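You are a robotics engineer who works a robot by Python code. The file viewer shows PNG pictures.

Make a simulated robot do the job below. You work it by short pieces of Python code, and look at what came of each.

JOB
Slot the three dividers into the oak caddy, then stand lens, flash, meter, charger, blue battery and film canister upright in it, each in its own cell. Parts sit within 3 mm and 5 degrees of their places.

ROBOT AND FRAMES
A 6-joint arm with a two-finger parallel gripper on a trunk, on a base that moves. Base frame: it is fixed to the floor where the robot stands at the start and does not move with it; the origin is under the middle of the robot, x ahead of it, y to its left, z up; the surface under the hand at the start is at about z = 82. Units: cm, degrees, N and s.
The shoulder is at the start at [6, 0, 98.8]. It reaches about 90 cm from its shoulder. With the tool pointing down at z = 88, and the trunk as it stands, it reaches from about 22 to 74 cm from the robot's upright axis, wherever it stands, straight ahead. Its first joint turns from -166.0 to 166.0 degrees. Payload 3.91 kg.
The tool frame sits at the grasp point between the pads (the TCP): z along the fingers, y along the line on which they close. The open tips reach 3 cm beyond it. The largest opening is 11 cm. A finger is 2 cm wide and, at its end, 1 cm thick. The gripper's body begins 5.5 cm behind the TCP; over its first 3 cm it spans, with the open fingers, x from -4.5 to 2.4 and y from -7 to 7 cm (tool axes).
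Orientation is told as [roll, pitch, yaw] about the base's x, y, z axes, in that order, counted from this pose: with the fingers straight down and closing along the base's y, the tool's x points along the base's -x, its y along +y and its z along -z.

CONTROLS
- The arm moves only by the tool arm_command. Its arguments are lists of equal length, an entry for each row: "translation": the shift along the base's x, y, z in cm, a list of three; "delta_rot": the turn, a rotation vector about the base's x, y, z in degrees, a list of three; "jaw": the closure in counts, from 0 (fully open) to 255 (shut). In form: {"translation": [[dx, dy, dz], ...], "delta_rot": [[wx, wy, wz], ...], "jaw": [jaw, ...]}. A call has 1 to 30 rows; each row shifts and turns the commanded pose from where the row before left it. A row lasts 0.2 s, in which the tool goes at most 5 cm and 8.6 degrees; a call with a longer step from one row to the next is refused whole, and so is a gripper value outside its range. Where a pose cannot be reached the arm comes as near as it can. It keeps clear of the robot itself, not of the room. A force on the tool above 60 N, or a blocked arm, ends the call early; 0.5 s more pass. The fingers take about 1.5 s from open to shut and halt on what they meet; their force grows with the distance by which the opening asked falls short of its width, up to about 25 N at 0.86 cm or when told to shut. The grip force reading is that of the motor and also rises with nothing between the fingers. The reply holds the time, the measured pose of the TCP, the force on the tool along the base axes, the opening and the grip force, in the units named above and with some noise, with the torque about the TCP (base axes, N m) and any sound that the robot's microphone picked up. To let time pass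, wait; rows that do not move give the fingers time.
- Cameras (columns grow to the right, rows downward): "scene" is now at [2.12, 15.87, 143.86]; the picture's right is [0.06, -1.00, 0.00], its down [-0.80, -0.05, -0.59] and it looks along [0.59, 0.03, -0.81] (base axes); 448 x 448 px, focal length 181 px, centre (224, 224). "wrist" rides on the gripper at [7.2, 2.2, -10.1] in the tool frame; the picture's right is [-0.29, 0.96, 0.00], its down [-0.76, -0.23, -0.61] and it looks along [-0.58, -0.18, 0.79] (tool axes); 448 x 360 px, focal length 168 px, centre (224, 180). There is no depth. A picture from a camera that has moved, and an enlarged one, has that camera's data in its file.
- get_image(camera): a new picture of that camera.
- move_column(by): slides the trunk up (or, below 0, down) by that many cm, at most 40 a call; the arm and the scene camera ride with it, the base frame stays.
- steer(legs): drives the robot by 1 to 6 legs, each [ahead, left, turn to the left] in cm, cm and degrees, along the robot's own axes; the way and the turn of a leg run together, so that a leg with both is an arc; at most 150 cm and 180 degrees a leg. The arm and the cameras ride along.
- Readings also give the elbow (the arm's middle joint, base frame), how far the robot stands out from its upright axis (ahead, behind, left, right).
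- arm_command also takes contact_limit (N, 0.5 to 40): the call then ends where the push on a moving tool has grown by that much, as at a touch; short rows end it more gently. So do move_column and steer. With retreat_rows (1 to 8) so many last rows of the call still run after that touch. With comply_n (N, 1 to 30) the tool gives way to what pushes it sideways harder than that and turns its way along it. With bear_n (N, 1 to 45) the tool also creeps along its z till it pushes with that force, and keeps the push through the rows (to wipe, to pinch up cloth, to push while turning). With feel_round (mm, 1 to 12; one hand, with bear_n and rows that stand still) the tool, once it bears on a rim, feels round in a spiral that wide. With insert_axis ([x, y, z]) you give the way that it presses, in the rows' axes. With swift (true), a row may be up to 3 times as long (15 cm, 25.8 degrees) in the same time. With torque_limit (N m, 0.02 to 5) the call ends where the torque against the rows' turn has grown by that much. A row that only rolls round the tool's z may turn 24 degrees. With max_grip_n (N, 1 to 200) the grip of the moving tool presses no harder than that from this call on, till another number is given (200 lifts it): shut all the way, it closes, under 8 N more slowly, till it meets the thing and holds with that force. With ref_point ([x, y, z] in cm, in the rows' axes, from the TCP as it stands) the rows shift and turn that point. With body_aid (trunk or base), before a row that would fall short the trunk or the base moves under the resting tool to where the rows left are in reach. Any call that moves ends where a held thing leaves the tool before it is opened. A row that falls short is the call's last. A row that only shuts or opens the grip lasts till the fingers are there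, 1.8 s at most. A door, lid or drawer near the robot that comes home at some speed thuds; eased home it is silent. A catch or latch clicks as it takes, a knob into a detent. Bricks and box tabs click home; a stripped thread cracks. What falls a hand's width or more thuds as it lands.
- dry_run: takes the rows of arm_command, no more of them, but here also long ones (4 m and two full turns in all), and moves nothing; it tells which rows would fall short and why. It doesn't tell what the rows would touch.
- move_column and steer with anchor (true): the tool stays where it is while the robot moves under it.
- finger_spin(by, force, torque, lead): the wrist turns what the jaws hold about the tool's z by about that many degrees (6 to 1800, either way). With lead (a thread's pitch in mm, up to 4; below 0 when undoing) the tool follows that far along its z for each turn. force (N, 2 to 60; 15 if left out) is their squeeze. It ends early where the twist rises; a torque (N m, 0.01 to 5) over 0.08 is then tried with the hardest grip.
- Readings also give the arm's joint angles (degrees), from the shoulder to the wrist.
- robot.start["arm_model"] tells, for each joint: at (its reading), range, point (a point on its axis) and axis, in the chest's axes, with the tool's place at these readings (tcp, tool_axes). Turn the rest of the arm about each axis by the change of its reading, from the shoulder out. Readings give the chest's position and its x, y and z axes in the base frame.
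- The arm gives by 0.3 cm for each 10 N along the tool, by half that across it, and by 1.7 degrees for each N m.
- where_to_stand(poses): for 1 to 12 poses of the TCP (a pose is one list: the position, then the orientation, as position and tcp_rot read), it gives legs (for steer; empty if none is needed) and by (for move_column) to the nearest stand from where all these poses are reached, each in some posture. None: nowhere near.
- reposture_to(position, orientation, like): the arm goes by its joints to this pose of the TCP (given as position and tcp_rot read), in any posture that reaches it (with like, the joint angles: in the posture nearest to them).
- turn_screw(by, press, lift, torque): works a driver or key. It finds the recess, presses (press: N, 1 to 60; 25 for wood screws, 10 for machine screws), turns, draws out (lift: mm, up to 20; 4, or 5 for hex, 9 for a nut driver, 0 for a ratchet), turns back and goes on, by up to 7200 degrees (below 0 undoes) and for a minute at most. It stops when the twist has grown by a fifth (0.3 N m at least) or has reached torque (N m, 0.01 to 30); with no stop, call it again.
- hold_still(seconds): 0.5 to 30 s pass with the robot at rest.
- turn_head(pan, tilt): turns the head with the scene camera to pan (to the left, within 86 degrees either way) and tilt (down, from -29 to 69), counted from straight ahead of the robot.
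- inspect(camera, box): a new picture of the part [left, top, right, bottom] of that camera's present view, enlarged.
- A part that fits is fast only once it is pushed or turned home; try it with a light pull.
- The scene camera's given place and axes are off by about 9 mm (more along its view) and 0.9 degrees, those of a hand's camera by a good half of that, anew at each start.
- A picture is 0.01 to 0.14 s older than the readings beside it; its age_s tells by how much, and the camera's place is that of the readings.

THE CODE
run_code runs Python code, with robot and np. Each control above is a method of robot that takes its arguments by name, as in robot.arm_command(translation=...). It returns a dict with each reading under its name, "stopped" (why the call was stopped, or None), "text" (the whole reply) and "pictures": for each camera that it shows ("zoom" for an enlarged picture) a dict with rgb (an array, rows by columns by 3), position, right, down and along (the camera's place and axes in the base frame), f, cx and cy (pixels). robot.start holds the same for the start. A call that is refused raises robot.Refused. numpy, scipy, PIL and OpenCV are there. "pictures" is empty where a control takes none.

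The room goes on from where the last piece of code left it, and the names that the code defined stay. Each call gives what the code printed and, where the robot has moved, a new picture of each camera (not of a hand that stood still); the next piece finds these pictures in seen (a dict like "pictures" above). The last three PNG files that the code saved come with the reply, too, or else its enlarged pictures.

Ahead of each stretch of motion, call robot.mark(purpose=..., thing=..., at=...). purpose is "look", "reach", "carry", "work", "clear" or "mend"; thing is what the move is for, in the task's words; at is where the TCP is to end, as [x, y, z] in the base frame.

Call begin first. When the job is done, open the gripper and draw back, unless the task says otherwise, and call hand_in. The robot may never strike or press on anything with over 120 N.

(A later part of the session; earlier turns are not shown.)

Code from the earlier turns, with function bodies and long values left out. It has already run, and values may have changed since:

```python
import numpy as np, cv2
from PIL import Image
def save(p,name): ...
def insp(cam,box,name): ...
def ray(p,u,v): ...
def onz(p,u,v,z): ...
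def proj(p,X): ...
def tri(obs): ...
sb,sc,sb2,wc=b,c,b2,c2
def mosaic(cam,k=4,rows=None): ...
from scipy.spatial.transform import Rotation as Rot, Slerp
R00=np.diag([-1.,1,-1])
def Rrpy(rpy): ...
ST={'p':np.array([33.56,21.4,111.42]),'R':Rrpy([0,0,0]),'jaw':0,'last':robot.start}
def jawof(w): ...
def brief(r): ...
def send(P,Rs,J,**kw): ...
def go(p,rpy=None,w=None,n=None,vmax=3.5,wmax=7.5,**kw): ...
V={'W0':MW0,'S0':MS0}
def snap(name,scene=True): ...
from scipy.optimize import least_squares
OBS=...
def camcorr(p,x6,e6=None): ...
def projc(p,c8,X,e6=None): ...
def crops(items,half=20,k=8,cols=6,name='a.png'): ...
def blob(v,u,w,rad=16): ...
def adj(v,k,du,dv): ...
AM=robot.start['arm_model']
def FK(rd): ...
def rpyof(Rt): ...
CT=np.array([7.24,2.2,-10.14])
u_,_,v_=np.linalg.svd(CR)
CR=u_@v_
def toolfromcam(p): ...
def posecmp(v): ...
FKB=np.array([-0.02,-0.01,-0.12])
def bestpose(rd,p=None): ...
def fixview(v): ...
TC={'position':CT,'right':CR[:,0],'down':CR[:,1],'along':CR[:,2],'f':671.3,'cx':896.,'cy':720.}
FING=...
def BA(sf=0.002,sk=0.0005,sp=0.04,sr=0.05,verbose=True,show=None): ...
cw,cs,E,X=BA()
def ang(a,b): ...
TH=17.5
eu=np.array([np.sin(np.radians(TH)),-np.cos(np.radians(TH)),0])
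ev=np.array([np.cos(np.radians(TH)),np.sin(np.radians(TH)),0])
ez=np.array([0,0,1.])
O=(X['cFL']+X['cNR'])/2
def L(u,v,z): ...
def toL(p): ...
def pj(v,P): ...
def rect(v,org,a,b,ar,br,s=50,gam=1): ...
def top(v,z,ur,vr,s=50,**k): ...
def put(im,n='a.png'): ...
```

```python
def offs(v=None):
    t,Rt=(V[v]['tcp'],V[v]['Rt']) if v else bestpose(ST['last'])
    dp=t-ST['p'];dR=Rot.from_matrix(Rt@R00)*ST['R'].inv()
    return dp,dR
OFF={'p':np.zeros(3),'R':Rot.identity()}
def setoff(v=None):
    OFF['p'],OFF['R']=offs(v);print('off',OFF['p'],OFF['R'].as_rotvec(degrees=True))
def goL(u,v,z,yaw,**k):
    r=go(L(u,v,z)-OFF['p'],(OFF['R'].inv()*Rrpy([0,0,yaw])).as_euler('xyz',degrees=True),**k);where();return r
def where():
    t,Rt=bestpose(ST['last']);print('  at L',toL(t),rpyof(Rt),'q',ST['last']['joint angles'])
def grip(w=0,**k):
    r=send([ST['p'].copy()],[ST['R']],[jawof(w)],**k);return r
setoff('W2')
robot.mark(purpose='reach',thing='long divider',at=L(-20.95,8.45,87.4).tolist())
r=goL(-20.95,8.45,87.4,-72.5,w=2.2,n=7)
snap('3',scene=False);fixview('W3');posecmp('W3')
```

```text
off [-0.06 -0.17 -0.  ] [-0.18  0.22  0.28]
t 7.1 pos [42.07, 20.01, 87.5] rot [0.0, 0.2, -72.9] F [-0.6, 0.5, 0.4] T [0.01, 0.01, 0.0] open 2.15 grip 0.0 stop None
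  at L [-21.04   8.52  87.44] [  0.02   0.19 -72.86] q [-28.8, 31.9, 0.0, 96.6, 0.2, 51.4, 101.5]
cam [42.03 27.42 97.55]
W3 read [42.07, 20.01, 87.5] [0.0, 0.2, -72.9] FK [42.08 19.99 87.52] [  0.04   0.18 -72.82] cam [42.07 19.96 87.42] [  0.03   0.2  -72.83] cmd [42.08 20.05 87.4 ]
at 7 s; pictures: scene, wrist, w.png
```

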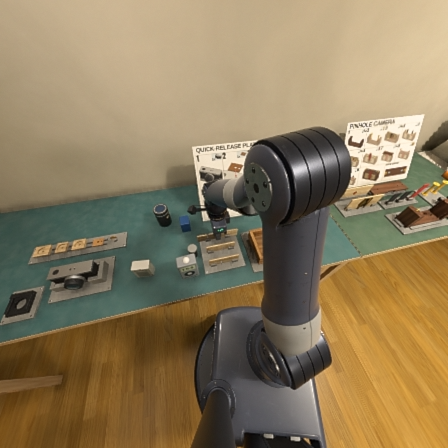

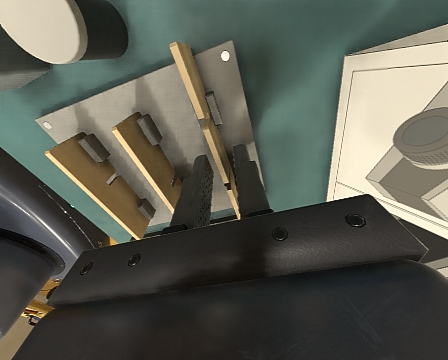

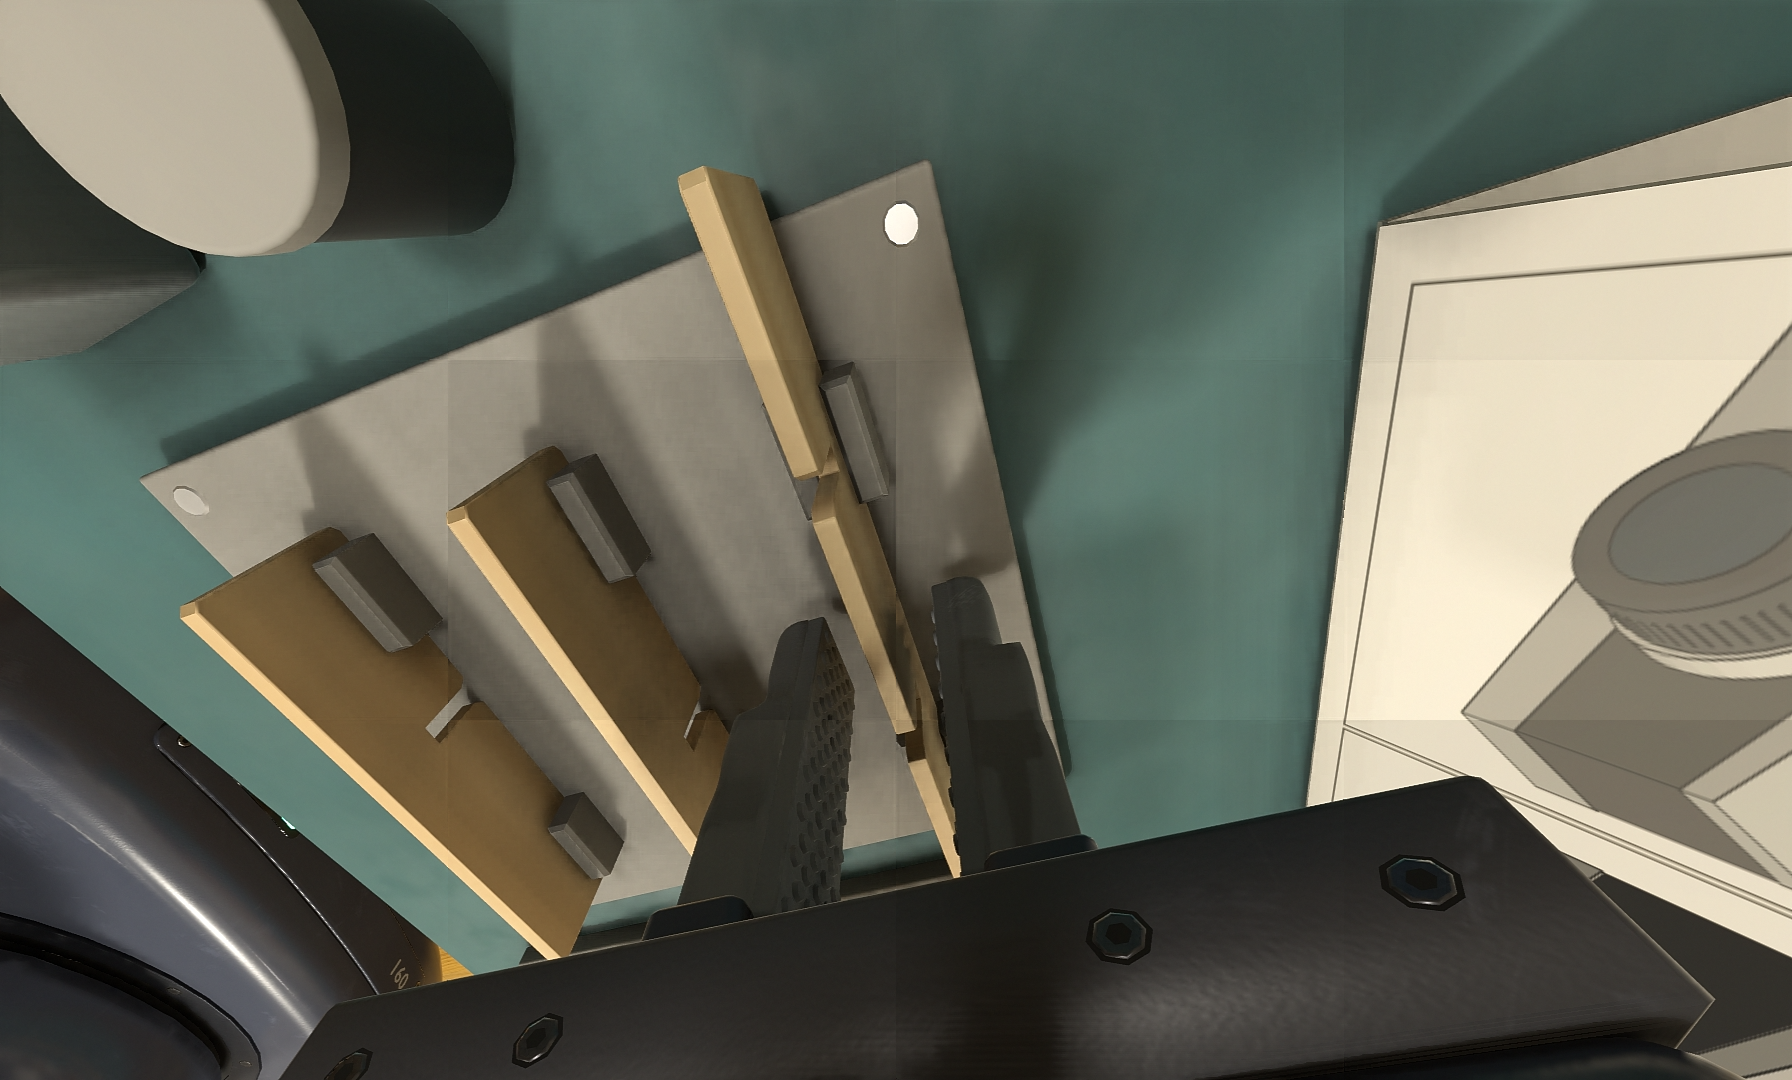

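```python
OBS['W3']={'rNL':(191.5,500.3),'rFL':blob('W3',901,223,30),'card':(1379,226.5),'in1':(1413,285),'dL':(693,176),'aL':(188.5,610.5),'bL':(456.5,515)}
print({k:pj('W3',X[k])-o for k,o in OBS['W3'].items()})
cw,cs,E,X=BA(show=['dL','dR','tNL','cNL','rFL','rNL'])
def toolpose(v):
    p=V[v];e=E.get(v,np.zeros(6));Q=Rot.from_rotvec(e[3:],degrees=True).as_matrix();Rt=Q@p['Rt'];return p['position']+e[:3]-Rt@CT,Rt
t,Rt=toolpose('W3');print(toL(t),rpyof(Rt),[(X[k]-t)@Rt for k in ['dL','dR']],toL(X['dL']),toL((X['cFL']+X['cNR'])/2))
```

```text
{'rNL': array([-3.36,  5.95]), 'rFL': array([-5.26,  6.84]), 'card': array([-5.32,  6.53]), 'in1': array([-5.89,  6.05]), 'dL': array([-4.96, 10.91]), 'aL': array([-2.63,  3.71]), 'bL': array([-2.96,  5.74])}
cost 65.78777828583776 120
cw [ 0.082 -0.155  0.638  0.357  0.099  0.264 -0.     0.   ] [0.033 0.15  0.198 0.091 0.1   0.058 0.002 0.   ]
cs [ 0.679 -0.801 -1.018  0.878  0.044 -1.001 -0.    -0.   ] [0.209 0.339 0.282 0.26  0.177 0.088 0.002 0.   ]
{'W0': array([-0.02, -0.02,  0.01, -0.  ,  0.01, -0.05]), 'W1': array([ 0.04,  0.05, -0.01,  0.04, -0.03,  0.01]), 'W2': array([ 0.01,  0.02, -0.01,  0.02, -0.02,  0.01]), 'W3': array([-0.03, -0.04,  0.01, -0.02,  0.02,  0.02])}
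{'t': array([0.97, 0.08, 2.89]), 's': array([0.96, 1.49, 0.02]), 'b': array([-0.97,  0.08,  2.89])}
cNL [29.37  5.09 82.95] [0.05 0.06 0.25]
dL [39.67 27.55 86.56] [0.04 0.05 0.27]
dR [44.42 12.28 86.67] [0.09 0.12 0.31]
rFL [42.22 27.06 82.93] [0.04 0.05 0.25]
rNL [27.37 22.37 82.93] [0.05 0.04 0.25]
tNL [31.65  3.91 87.47] [0.05 0.09 0.27]
[-20.98   8.47  87.43] [  0.01   0.19 -72.81] [array([ 7.99, -0.  ,  0.9 ]), array([-8.  ,  0.03,  0.74])] [-28.97   8.51  86.56] [ 0.05  0.03 82.94]
at 7 s; pictures: none, as the robot has not moved
```

```python
OFF={'p':np.zeros(3),'R':Rot.identity()}
def trap(s,a=0.25):
    s=np.clip(s,0,1);vm=1/(1-a)
    return np.where(s<a,vm*s*s/(2*a),np.where(s>1-a,1-vm*(1-s)**2/(2*a),vm*(s-a/2)))
YAW={'y':-72.5}
def hop(u,v,z,yaw,ztop=None,w=None,nup=6,t0=3,nmove=None,ndown=0,ov=2,a=0.25,wt=None,**kw):
    p0=ST['p'].copy();p1=L(u,v,z);ztop=max(z,p0[2]) if ztop is None else ztop
    y0=YAW['y'];resid=(ST['R']*Rrpy([0,0,y0]).inv()).as_rotvec()
    if nmove is None: nmove=max(4,int(np.ceil(max(np.linalg.norm((p1-p0)[:2])/4.0,abs(yaw-y0)/8.3)/(1-a))))
    n=max(nup,t0+nmove+max(0,ndown-ov));i=np.arange(1,n+1)
    e=trap((i-t0)/nmove,a);zz=p0[2]+(ztop-p0[2])*trap(i/nup,.4)+((z-ztop)*trap((i-(n-ndown))/ndown,.4) if ndown else 0)
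    P=p0+(p1-p0)*e[:,None];P[:,2]=zz
    j1=ST['jaw'] if w is None else jawof(w);wt=wt or (t0,t0+nmove)
    J=np.round(ST['jaw']+(j1-ST['jaw'])*np.clip((i-wt[0])/(wt[1]-wt[0]),0,1))
    r=send(list(P),[Rot.from_rotvec(resid*(1-x))*Rrpy([0,0,y0+(yaw-y0)*x]) for x in e],J,**kw);YAW['y']=yaw;where();return r
r=grip(0)
snap('4',scene=False);fixview('W4')
```

```text
t 7.9 pos [42.06, 20.01, 87.38] rot [0.0, 0.2, -72.9] F [1.8, 1.1, 0.2] T [0.0, 0.0, 0.08] open 0.33 grip 25.7 stop None
cam [41.98 27.46 97.32]
at 8 s; pictures: scene, wrist, w.png
```

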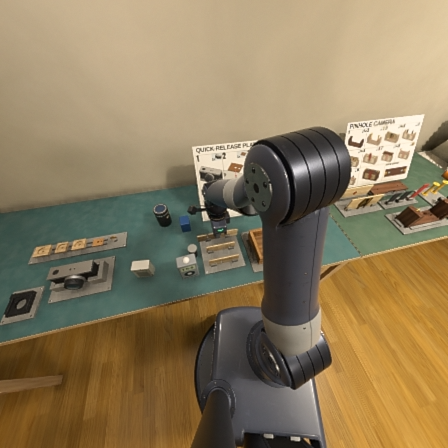

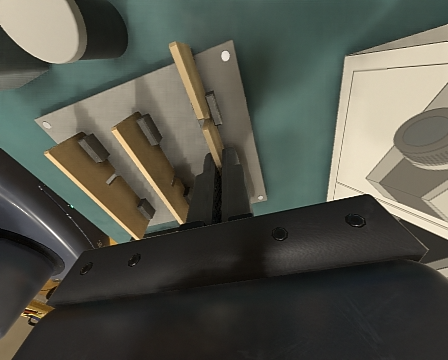

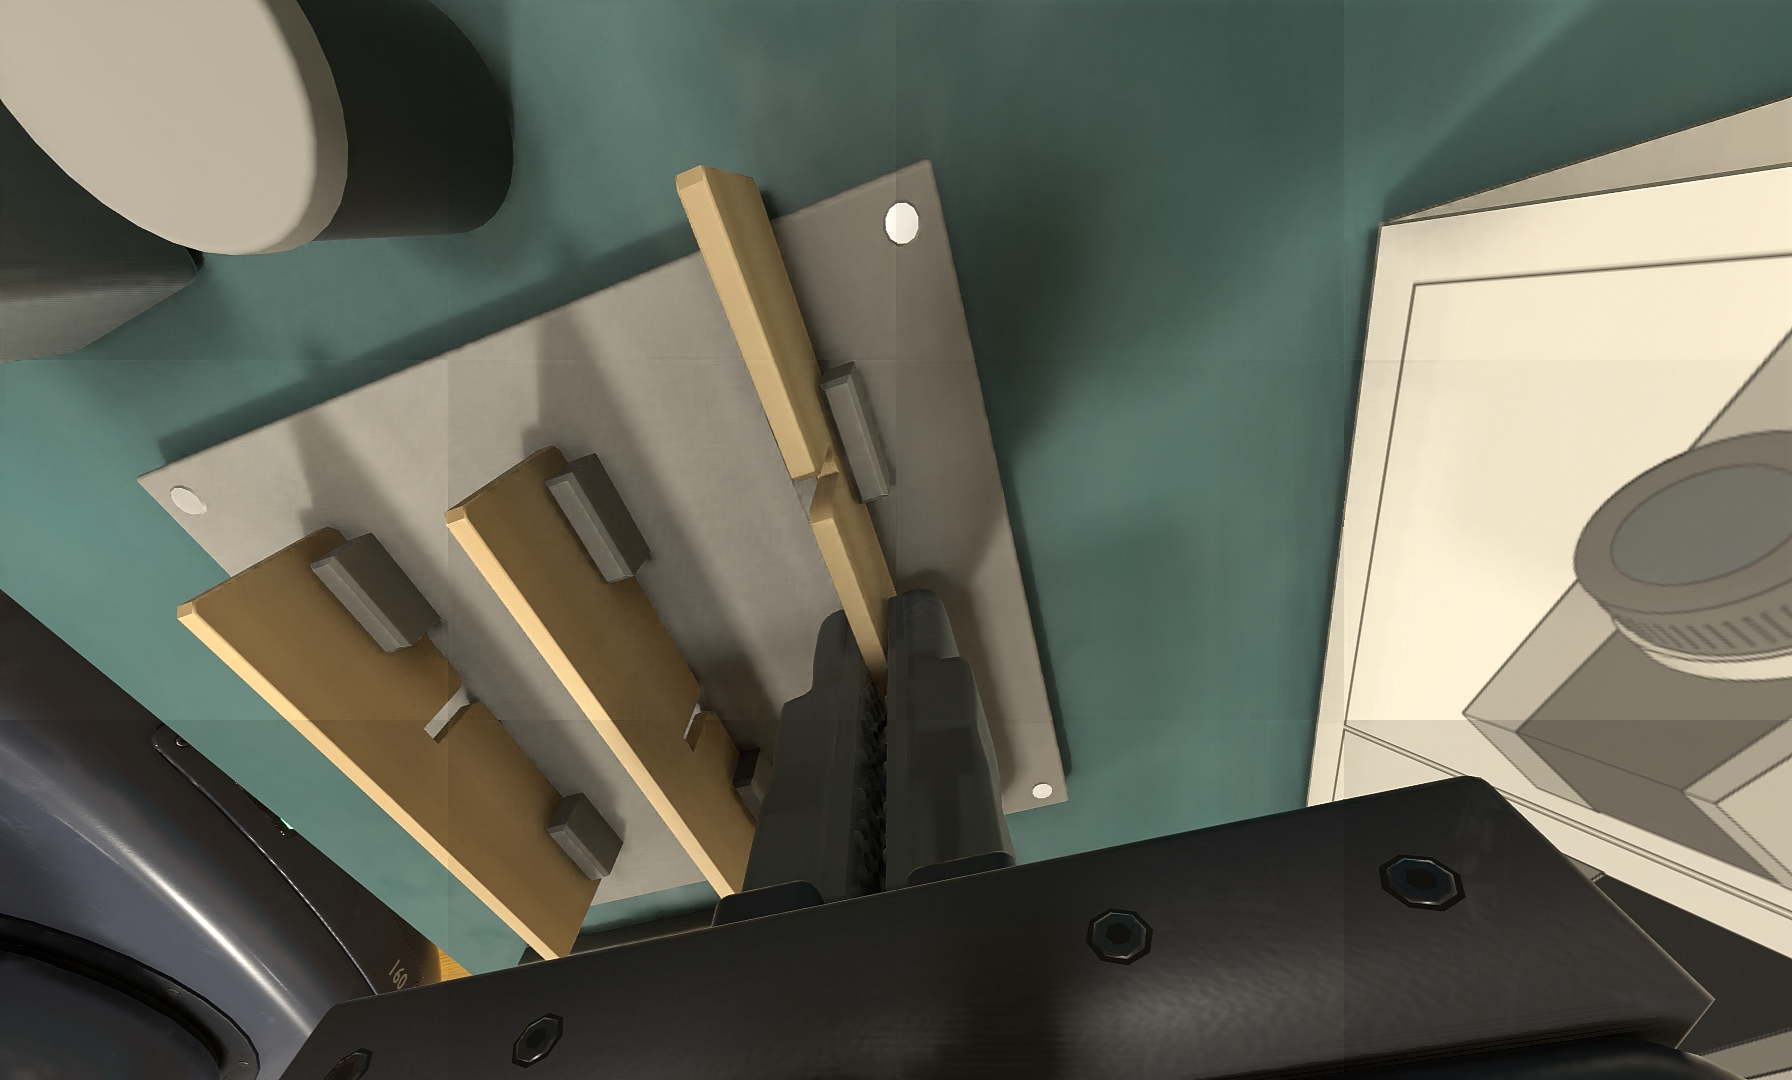

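```python
robot.mark(purpose='carry',thing='long divider',at=L(0.05,-1.0,88.3).tolist())
r=hop(0.05,-0.97,93.5,107.5,nup=7,t0=3,nmove=27,a=0.2)
snap('5');fixview('W5');posecmp('W5')
```

```text
t 14.8 pos [39.33, -3.09, 93.51] rot [0.3, 0.1, 107.2] F [0.0, -0.5, -0.1] T [0.02, 0.0, 0.03] open 0.33 grip 24.4 stop None
  at L [ 0.14 -1.06 93.51] [  0.23   0.09 107.2 ] q [5.3, 15.3, 0.0, 107.2, -0.2, 57.6, -112.4]
cam [ 39.34 -10.65 103.63]
W5 read [39.33, -3.09, 93.51] [0.3, 0.1, 107.2] FK [39.28 -3.08 93.63] [  0.16   0.09 107.21] cam [39.28 -3.1  93.49] [  0.24   0.13 107.25] cmd [39.35 -2.98 93.5 ]
at 15 s; pictures: scene, wrist, w.png, s.png
```

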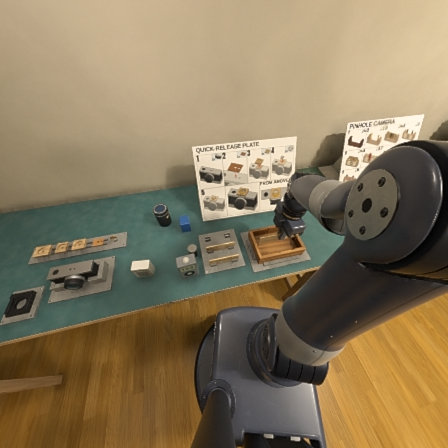

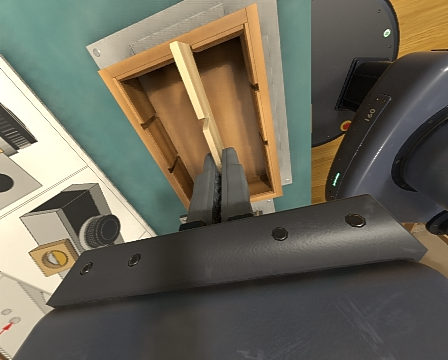

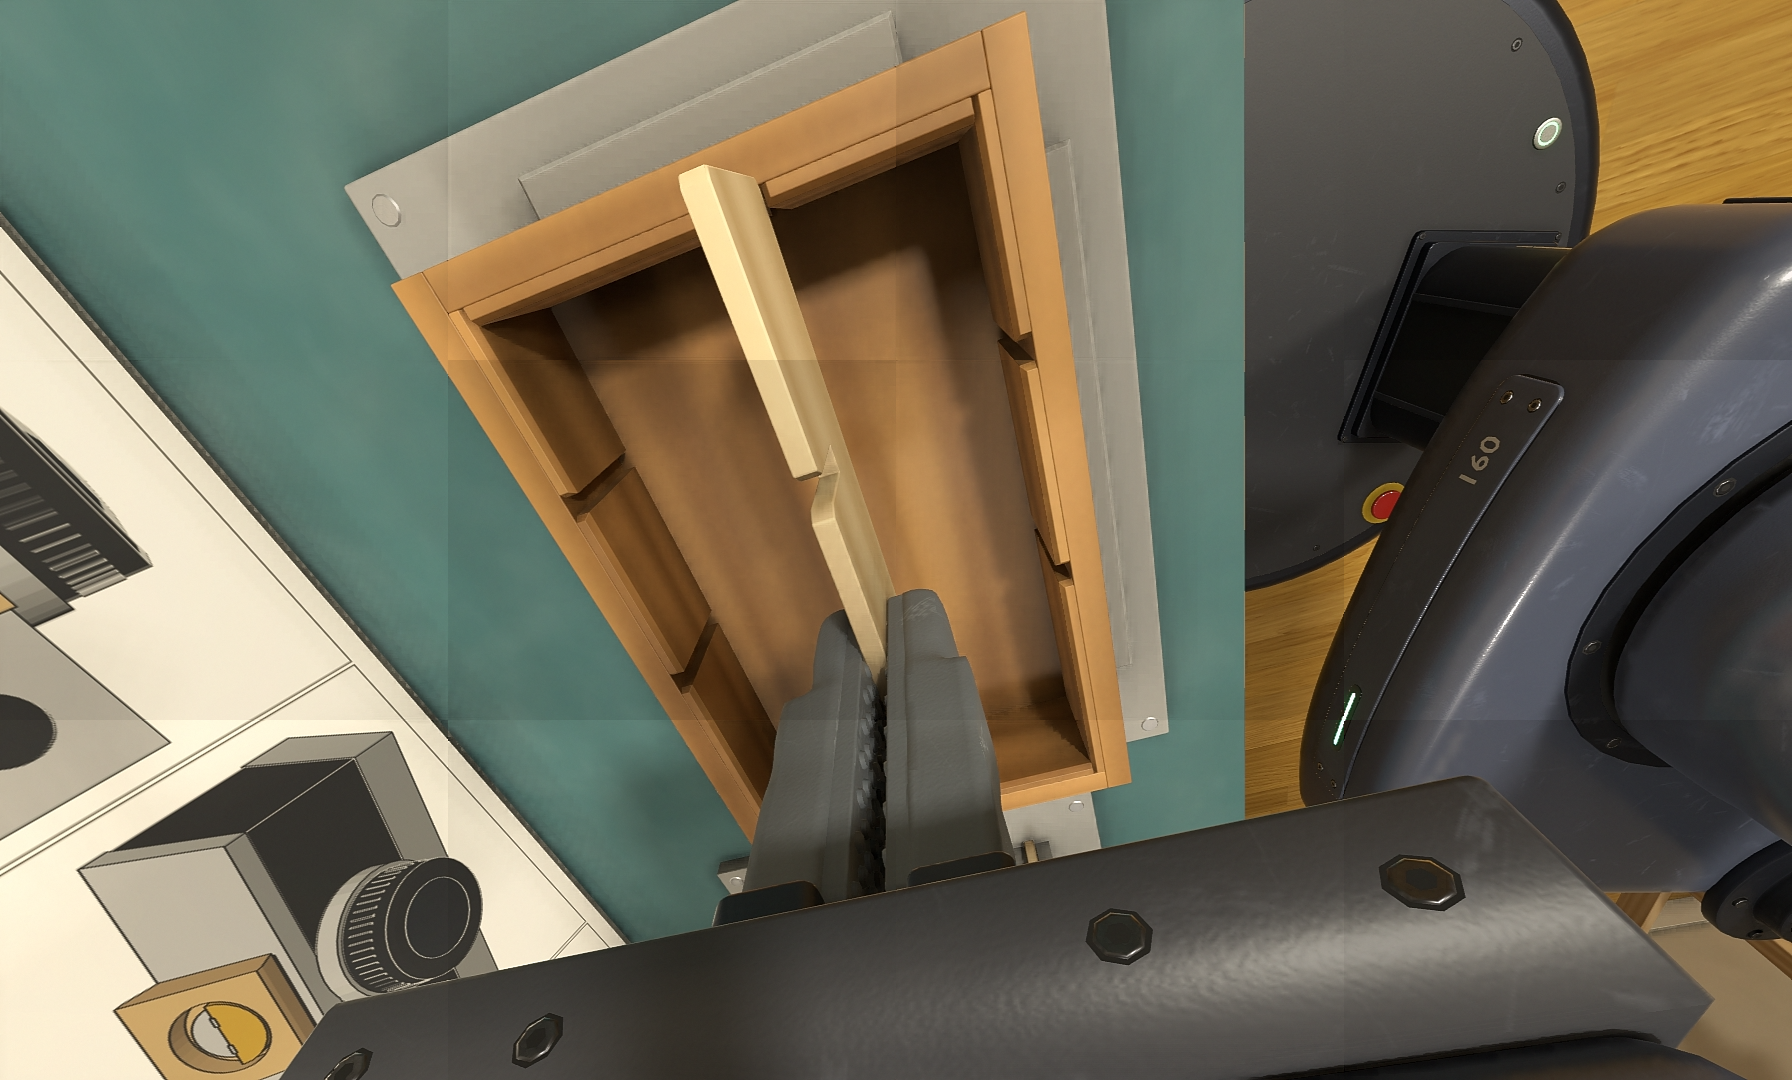

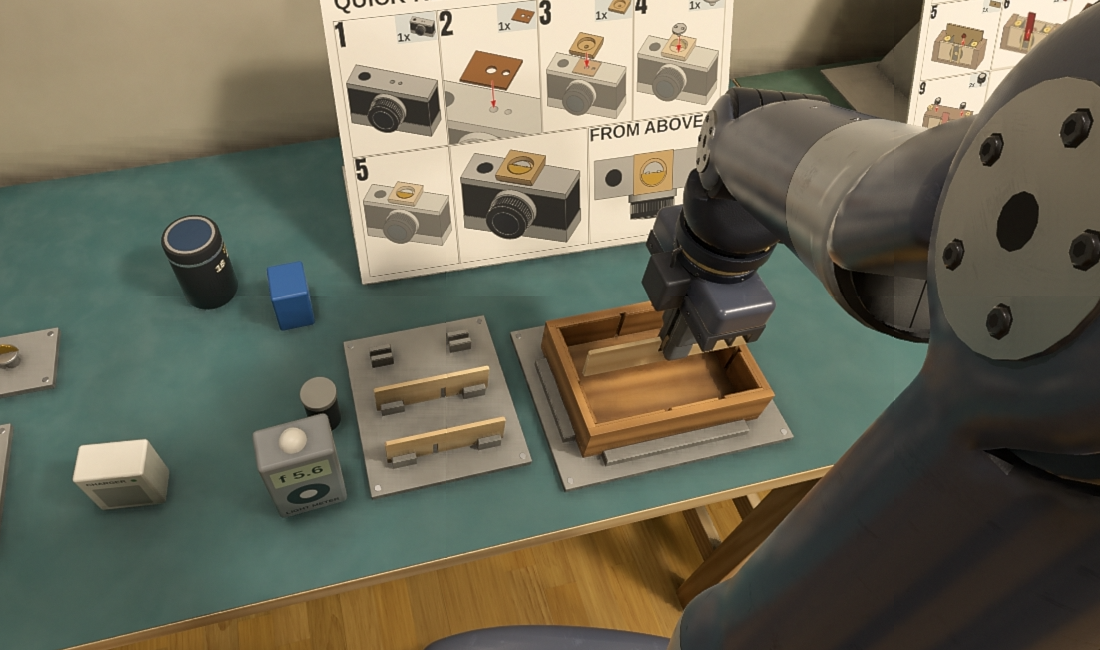

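```python
OBS['W5']={'cNL':(1149.7,723),'rNR':(1076.3,805.7),'tNL':(1130.5,783),'tNR':(1024,12.5),'tFR':(391.5,285),'cFR':(385.7,210),'rFR':(737,881)}
print({k:pj('W5',X[k])-o for k,o in OBS['W5'].items() if k in X})
crops([(v,k,o) for v in ['W5'] for k,o in OBS[v].items()]+[('W5','dL',(693,176)),('W3','dL',(693,176)),('W5','db',(755,180)),('W3','db',(755,180)),('W5','n',(820,480)),('W3','n',(820,480))],half=20,k=6,cols=7)
cw,cs,E,X=BA(show=['dL','dR','tNL','tNR','tFL','cNL','rFL','rNL'])
O=(X['tFL']+X['tNR'])/2;O[2]=0
print([np.array(ang(*k)) for k in [('rNL','rFL'),('rNR','rFR'),('cNL','cFL'),('cNL','cNR'),('tNL','tFL'),('tNL','tNR')]])
print({k:toL(X[k]) for k in X})
for v in ['W3','W5']:
    t,Rt=toolpose(v);print(toL(t),rpyof(Rt),[(X[k]-t)@Rt for k in ['dL','dR']])
put(top('W5',X['tNR'][2],(-10,10),(-7,7),85),'b.png')
```

```text
{'cNL': array([2.43, 3.55]), 'rNR': array([1.87, 2.82]), 'tNL': array([2.97, 1.3 ]), 'tNR': array([8.32, 2.36]), 'rFR': array([1.02, 2.6 ])}
cost 73.57572043700623 130
cw [ 0.073 -0.153  0.633  0.346  0.148  0.258  0.     0.   ] [0.028 0.149 0.196 0.085 0.079 0.056 0.002 0.   ]
cs [ 0.737 -0.803 -1.023  0.874 -0.003 -1.044 -0.    -0.   ] [0.192 0.336 0.271 0.257 0.155 0.084 0.002 0.   ]
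{'W0': array([-0.02, -0.03,  0.  , -0.02,  0.02, -0.03]), 'W1': array([ 0.04,  0.05, -0.02,  0.04, -0.02,  0.03]), 'W2': array([ 0.02,  0.02, -0.02,  0.03, -0.03,  0.02]), 'W3': array([-0.02, -0.04, -0.01, -0.01,  0.01,  0.03]), 'W5': array([-0.03,  0.  ,  0.06,  0.03,  0.01, -0.02])}
{'t': array([0.96, 0.08, 2.89]), 's': array([0.95, 1.49, 0.02]), 'b': array([-0.98,  0.08,  2.89])}
cNL [29.4   5.05 82.88] [0.04 0.03 0.25]
dL [39.68 27.56 86.52] [0.04 0.04 0.27]
dR [44.45 12.28 86.64] [0.08 0.12 0.3 ]
rFL [42.24 27.07 82.88] [0.03 0.04 0.25]
rNL [27.38 22.36 82.88] [0.04 0.03 0.25]
tFL [43.65  7.67 87.43] [0.04 0.06 0.25]
tNL [31.68  3.92 87.47] [0.04 0.04 0.25]
tNR [ 37.06 -12.99  87.52] [0.04 0.06 0.26]
[array([17.57, 15.59]), array([17.66, 15.57]), array([17.6, 16.2]), array([-72.37,  21.41]), array([17.42, 12.54]), array([-72.37,  17.75])]
{'aL': array([-26.39,  -2.54,  86.57]), 'aR': array([-15.53,  -2.55,  86.54]), 'bL': array([-26.39,   2.94,  86.55]), 'bR': array([-15.52,   2.96,  86.54]), 'cFL': array([-10.68,   8.07,  82.88]), 'cNL': array([-10.65,  -8.13,  82.88]), 'cNR': array([10.76, -8.08, 82.89]), 'card': array([-25.3 ,  18.56,  82.71]), 'dL': array([-29.02,   8.44,  86.52]), 'dR': array([-13.01,   8.4 ,  86.64]), 'dot': array([-21.89,  23.51,  90.81]), 'dot2': array([-10.5 ,  23.72,  92.01]), 'in1': array([-24.38,  18.84,  83.36]), 'pFR': array([-57.64,  19.13,  82.88]), 'pNR': array([-57.58,  13.53,  82.88]), 'rFL': array([-27.78,  10.74,  82.88]), 'rFR': array([-14.2 ,  10.73,  82.88]), 'rNL': array([-27.76,  -4.85,  82.88]), 'rNR': array([-14.16,  -4.84,  82.88]), 'tFL': array([-8.86,  6.25, 87.43]), 'tNL': array([-8.88, -6.29, 87.47]), 'tNR': array([ 8.86, -6.25, 87.52])}
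[-21.03   8.41  87.41] [  0.02   0.19 -72.81] [array([ 7.99, -0.01,  0.92]), array([-8.02,  0.03,  0.75])]
[ 0.09 -1.18 93.56] [  0.24   0.11 107.23] [array([-29.16,  -9.51,   6.94]), array([-13.16,  -9.54,   6.86])]
at 15 s; pictures: a.png, b.png
```

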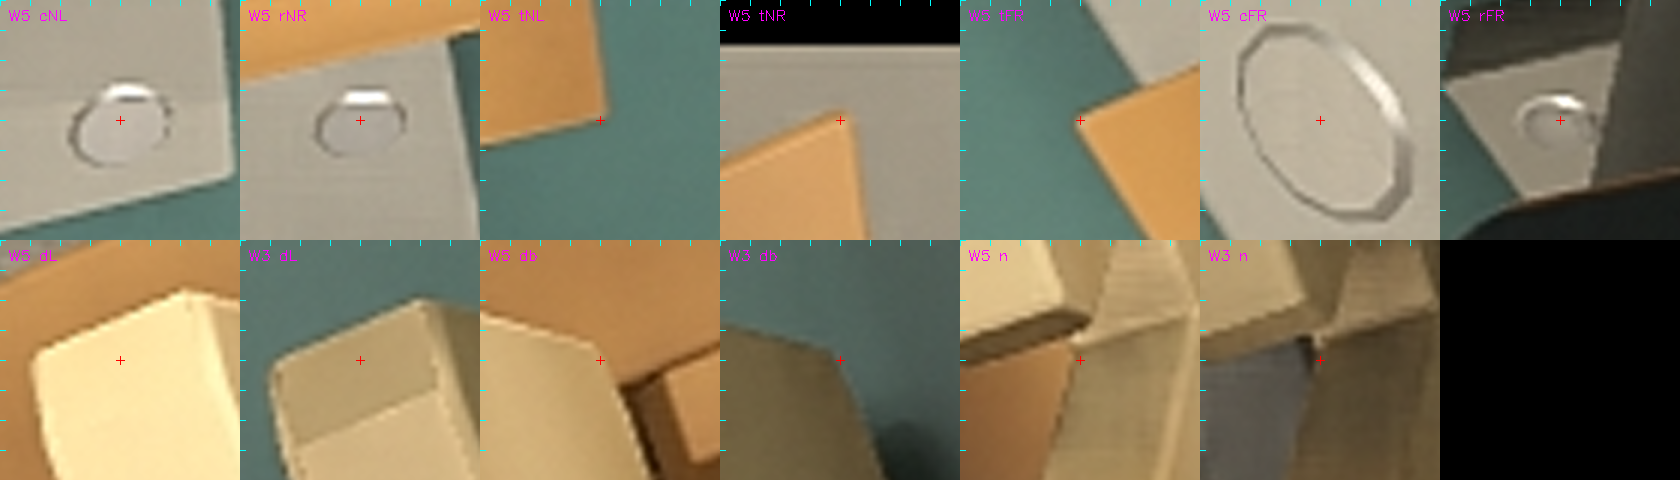

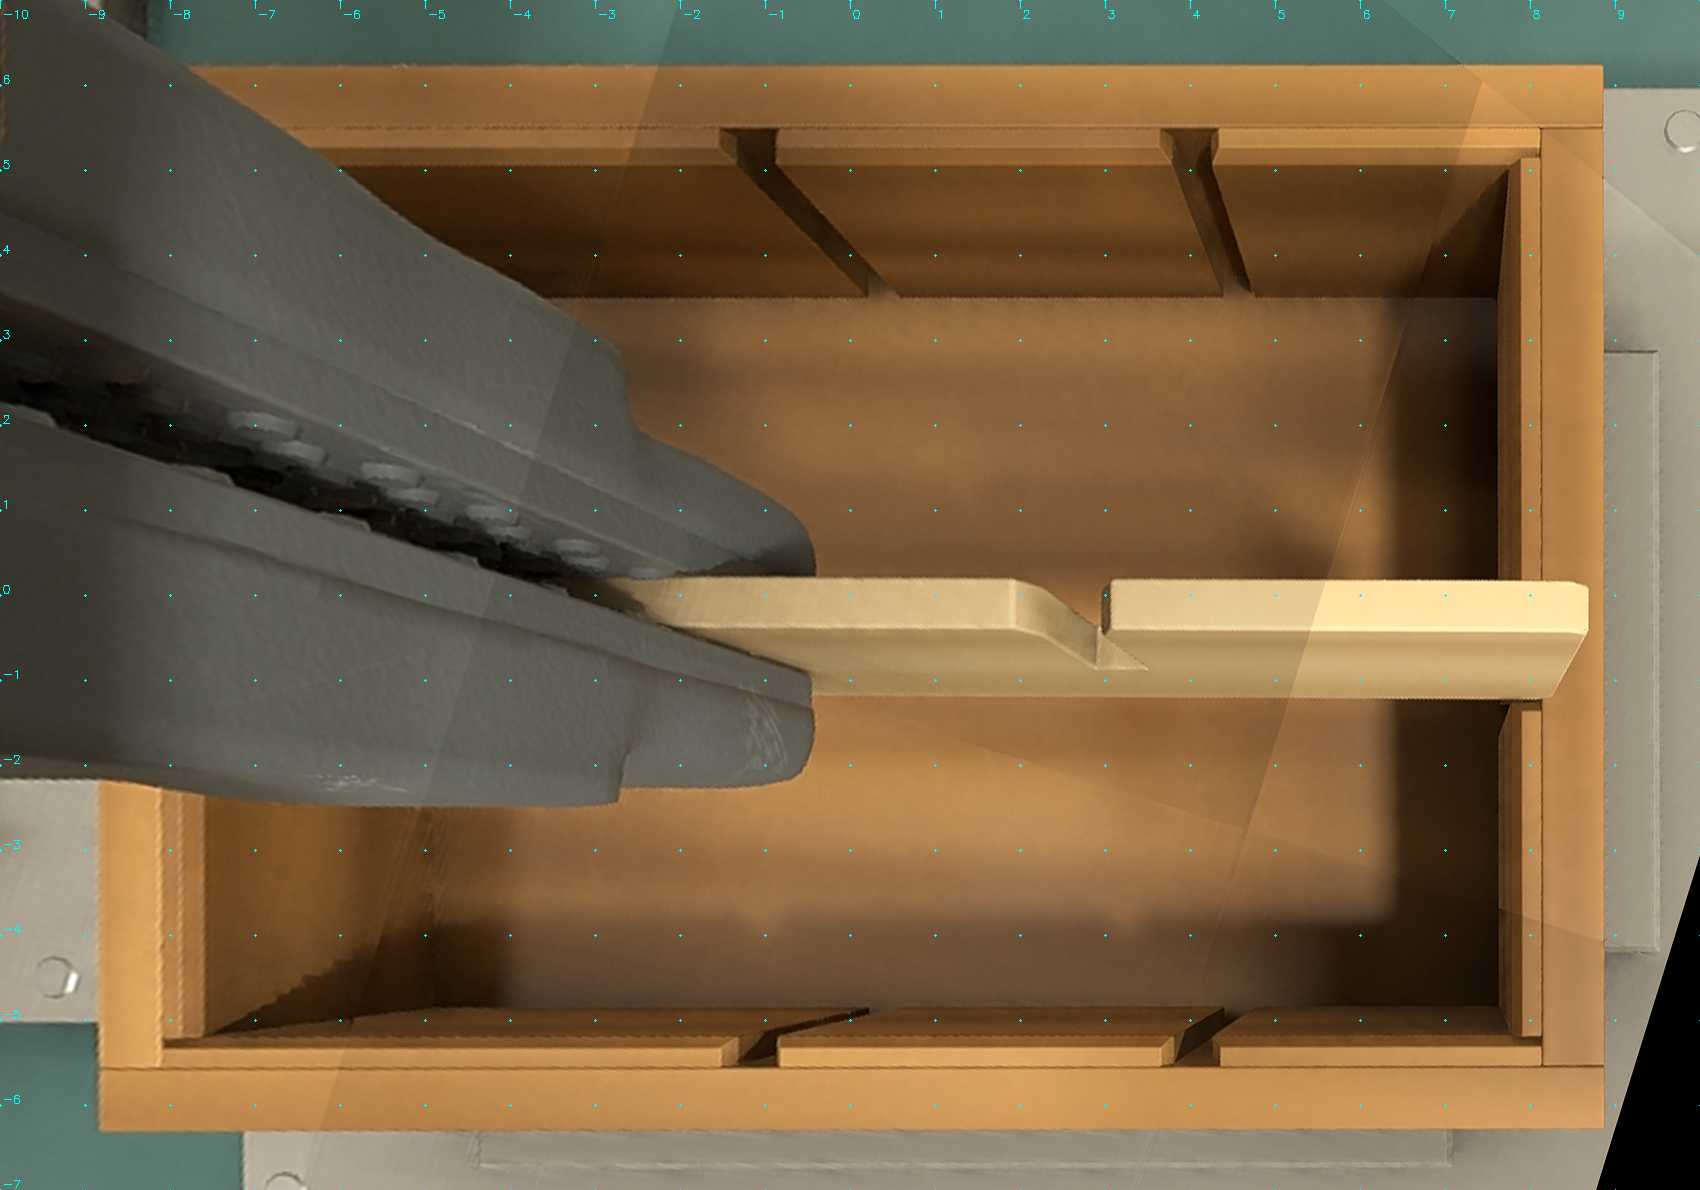

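```python
from scipy.ndimage import map_coordinates
adj('W5','tNL',1.3,-.7);adj('W5','tNR',1.3,-1.5);adj('W5','tFR',-.5,.3);adj('W5','cNL',0,.8);adj('W5','rNR',0,.5)
cw,cs,E,X=BA(verbose=False)
TH=17.57;eu=np.array([np.sin(np.radians(TH)),-np.cos(np.radians(TH)),0]);ev=np.array([np.cos(np.radians(TH)),np.sin(np.radians(TH)),0])
O=(X['tFL']+X['tNR'])/2;O[2]=0;ZR=87.49;HU,HV=8.865,6.27
def rimfit(v,rng=8):
    g=V[v]['rgb'].astype(float);ch=(g[...,0]-g[...,2])/(g.sum(2)+30)
    segs=[((-HU,HV),(HU,HV)),((HU,HV),(HU,-HV)),((HU,-HV),(-HU,-HV)),((-HU,-HV),(-HU,HV))]
    e=np.zeros(6)
    for it,rg in enumerate([rng,3]):
        PP=[];QQ=[];NN=[]
        for a,b in segs:
            for s in np.linspace(.02,.98,40):
                P=L(*(np.array(a)*(1-s)+np.array(b)*s),ZR);q=projc(V[v],cw,P,e)
                if not(12<q[0]<1780 and 12<q[1]<900):continue
                d=projc(V[v],cw,P+(L(*b,0)-L(*a,0))*.01,e)-q;d/=np.linalg.norm(d);n=np.array([d[1],-d[0]])
                ts=np.arange(-rg-2,rg+2.01,.25);pts=q+ts[:,None]*n-.5;pr=map_coordinates(ch,[pts[:,1],pts[:,0]],order=1)
                gr=pr[:-8]-pr[8:];i=gr.argmax()
                if gr[i]>.08 and 2<i<len(gr)-3 and pr[:3].mean()>.15:
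                    w=np.clip(gr-gr[i]*.6,0,None);PP.append(P);QQ.append(q+n*(ts[4:-4]*w).sum()/w.sum());NN.append(n)
        PP,QQ,NN=map(np.array,(PP,QQ,NN))
        f=lambda e:np.r_[((projc(V[v],cw,PP,e)-QQ)*NN).sum(1)/1.5,e/np.array([.08]*3+[.06]*3)]
        s=least_squares(f,e,loss='soft_l1');e=s.x
    E[v]=e;t,Rt=toolpose(v);print(v,'n',len(PP),'med',np.median(abs(s.fun[:-6]))*1.5,'e',e,'tool',toL(t),rpyof(Rt),'tip4.4',toL(t+Rt[:,2]*4.4));return t,Rt
t,Rt=rimfit('W5')
def nudge(du,dv,dz,dyaw=0,n=4,w=None,**kw):
    YAW['y']+=dyaw
    r=go(ST['p']+du*eu+dv*ev+dz*ez,(Rot.from_rotvec([0,0,dyaw],degrees=True)*ST['R']).as_euler('xyz',degrees=True),n=n,w=w,**kw);where();return r
r=nudge(-0.09,0.17,-1.2,0.33)
snap('6',scene=False);fixview('W6');t,Rt=rimfit('W6')
put(top('W6',ZR,(-10,10),(-7,7),85),'w.png')
```

```text
W5 n 131 med 0.08158289387145025 e [-0.01  0.02  0.03  0.01  0.   -0.03] tool [ 0.06 -1.15 93.52] [  0.24   0.13 107.22] tip4.4 [ 0.07 -1.16 89.12]
t 15.9 pos [39.37, -2.86, 92.35] rot [0.3, 0.2, 107.6] F [0.3, 0.5, -0.1] T [-0.02, 0.0, 0.0] open 0.33 grip 25.1 stop None
  at L [-0.07 -0.98 92.32] [  0.23   0.14 107.61] q [5.0, 16.8, 0.0, 107.9, -0.2, 55.4, -112.5]
cam [ 39.49 -10.41 102.56]
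W6 n 125 med 0.11958851400306271 e [ 0.06 -0.02 -0.   -0.01 -0.01  0.03] tool [-0.04 -0.94 92.34] [  0.23   0.18 107.7 ] tip4.4 [-0.02 -0.96 87.94]
at 16 s; pictures: scene, wrist, w.png
```

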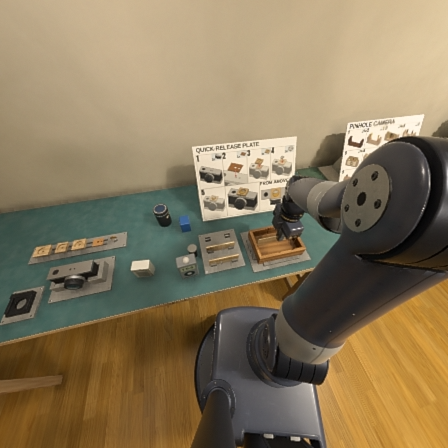

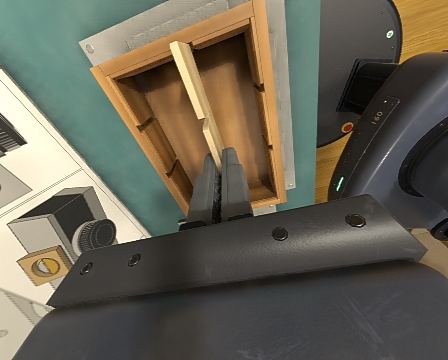

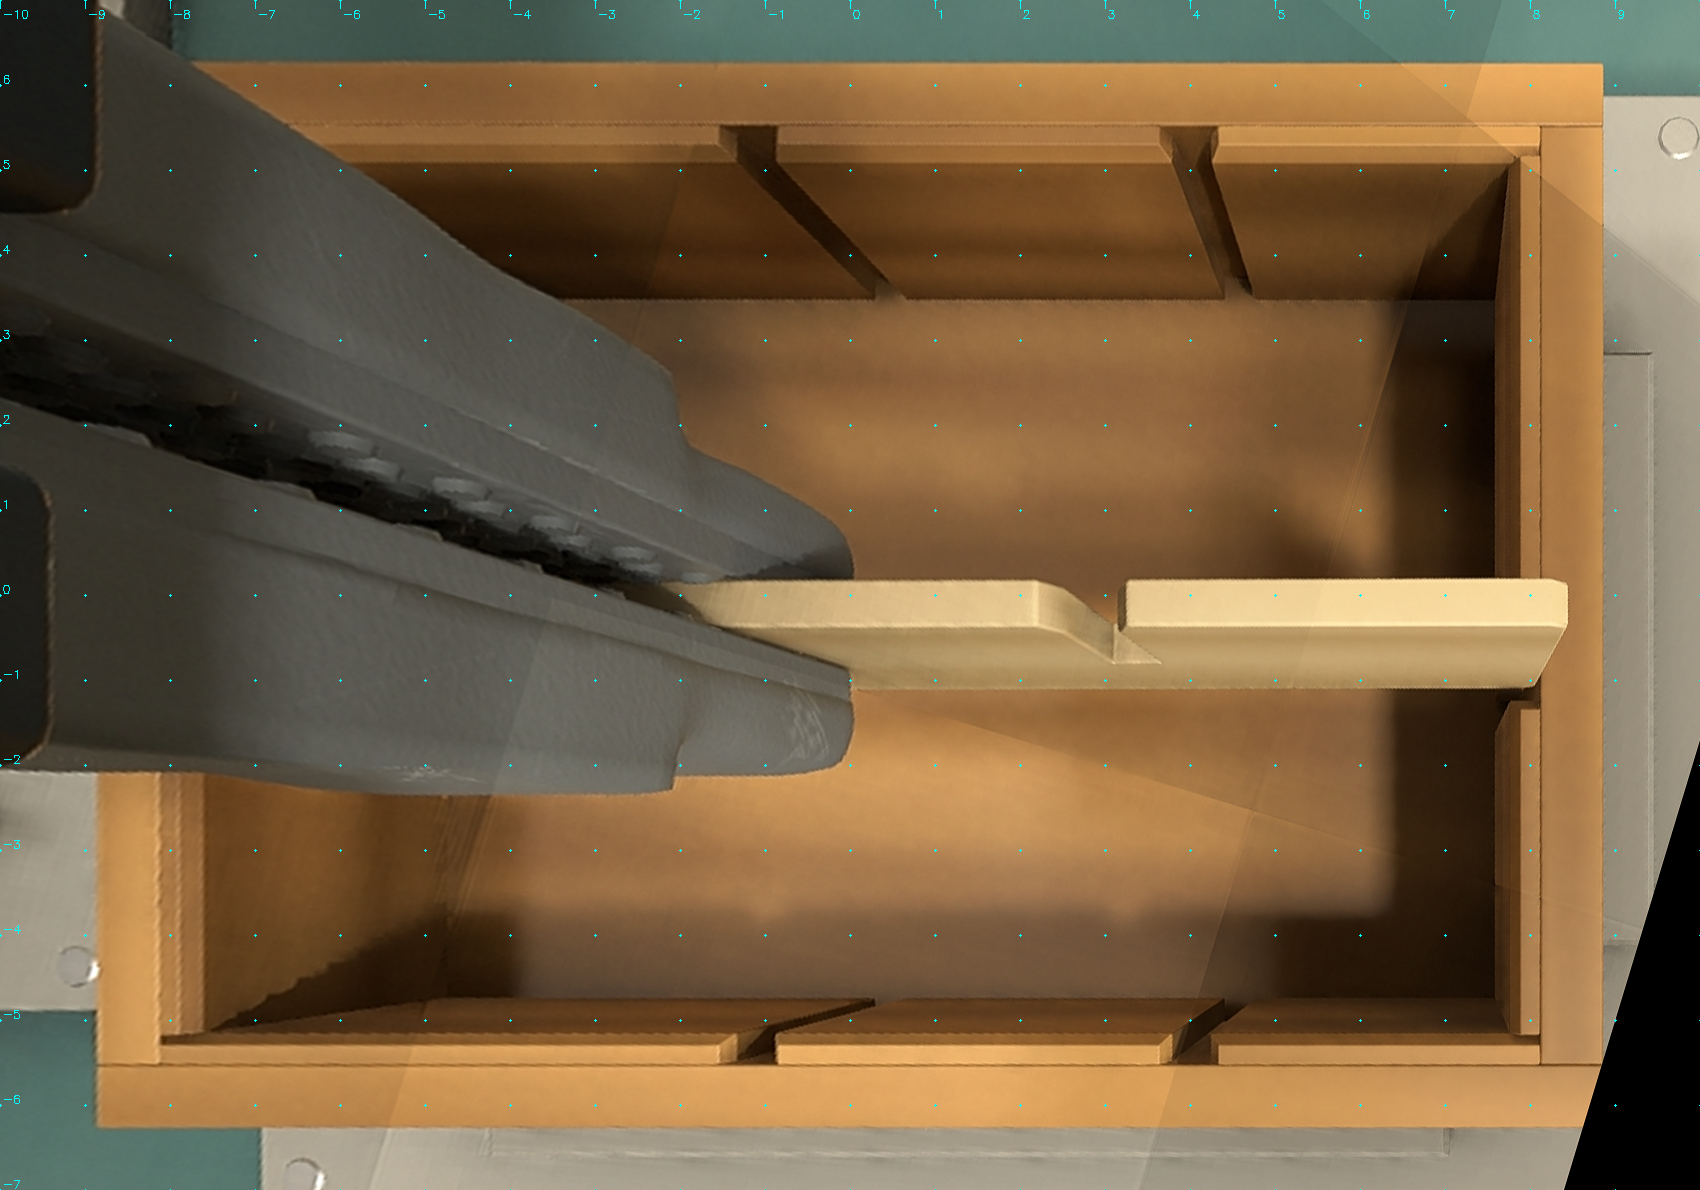

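```python
robot.mark(purpose='work',thing='long divider',at=L(0,-1.0,88.3).tolist())
r=nudge(0.03,-0.05,-4.3,-0.05,n=12,contact_limit=6)
print(r['text'])
snap('7');fixview('W7');t,Rt=rimfit('W7')
put(top('W7',ZR,(-10,10),(-7,7),85),'w.png')
```

```text
t 18.6 pos [39.5, -3.0, 88.18] rot [0.3, 0.1, 107.6] F [-1.1, -1.2, 4.0] T [0.04, 0.02, -0.01] open 0.33 grip 24.6 stop None
  at L [ 0.06 -0.95 88.14] [  0.24   0.12 107.65] q [5.1, 22.1, 0.0, 110.5, -0.3, 47.5, -112.6]
time: 18.6
position: [39.5, -3.0, 88.18]
tcp_rot: [0.3, 0.1, 107.6]
force: [-1.1, -1.2, 4.0]
ft_torque: [0.04, 0.02, -0.01]
opening: 0.33
grip_force: 24.6
joint angles: [5.1, 22.1, 0.0, 110.5, -0.3, 47.5, -112.6]
elbow: [16.88, -1.12, 133.62]
joints allow a turn about the tool's z of: [280.0, -60.0]
trunk travel left (down, up): [-42.8, 16.2]
robot x, y, heading: [0.03, -0.19, -0.3]
stands out: [45.5, 29.6, 29.6, 29.6]
chest position: [0.02, 0.13, 98.81]
chest axes: [[1.0, 0.0, -0.0002], [0.0, 1.0, -0.0003], [0.0002, 0.0003, 1.0]]
head pan, tilt: [3.3, 53.6]
cam [ 39.57 -10.69  98.24]
W7 n 88 med 0.07653334058694153 e [-0.02  0.07  0.02 -0.   -0.01 -0.04] tool [ 0.03 -0.95 88.13] [  0.19   0.15 107.64] tip4.4 [ 0.04 -0.97 83.73]
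at 19 s; pictures: scene, wrist, s.png, w.png
```

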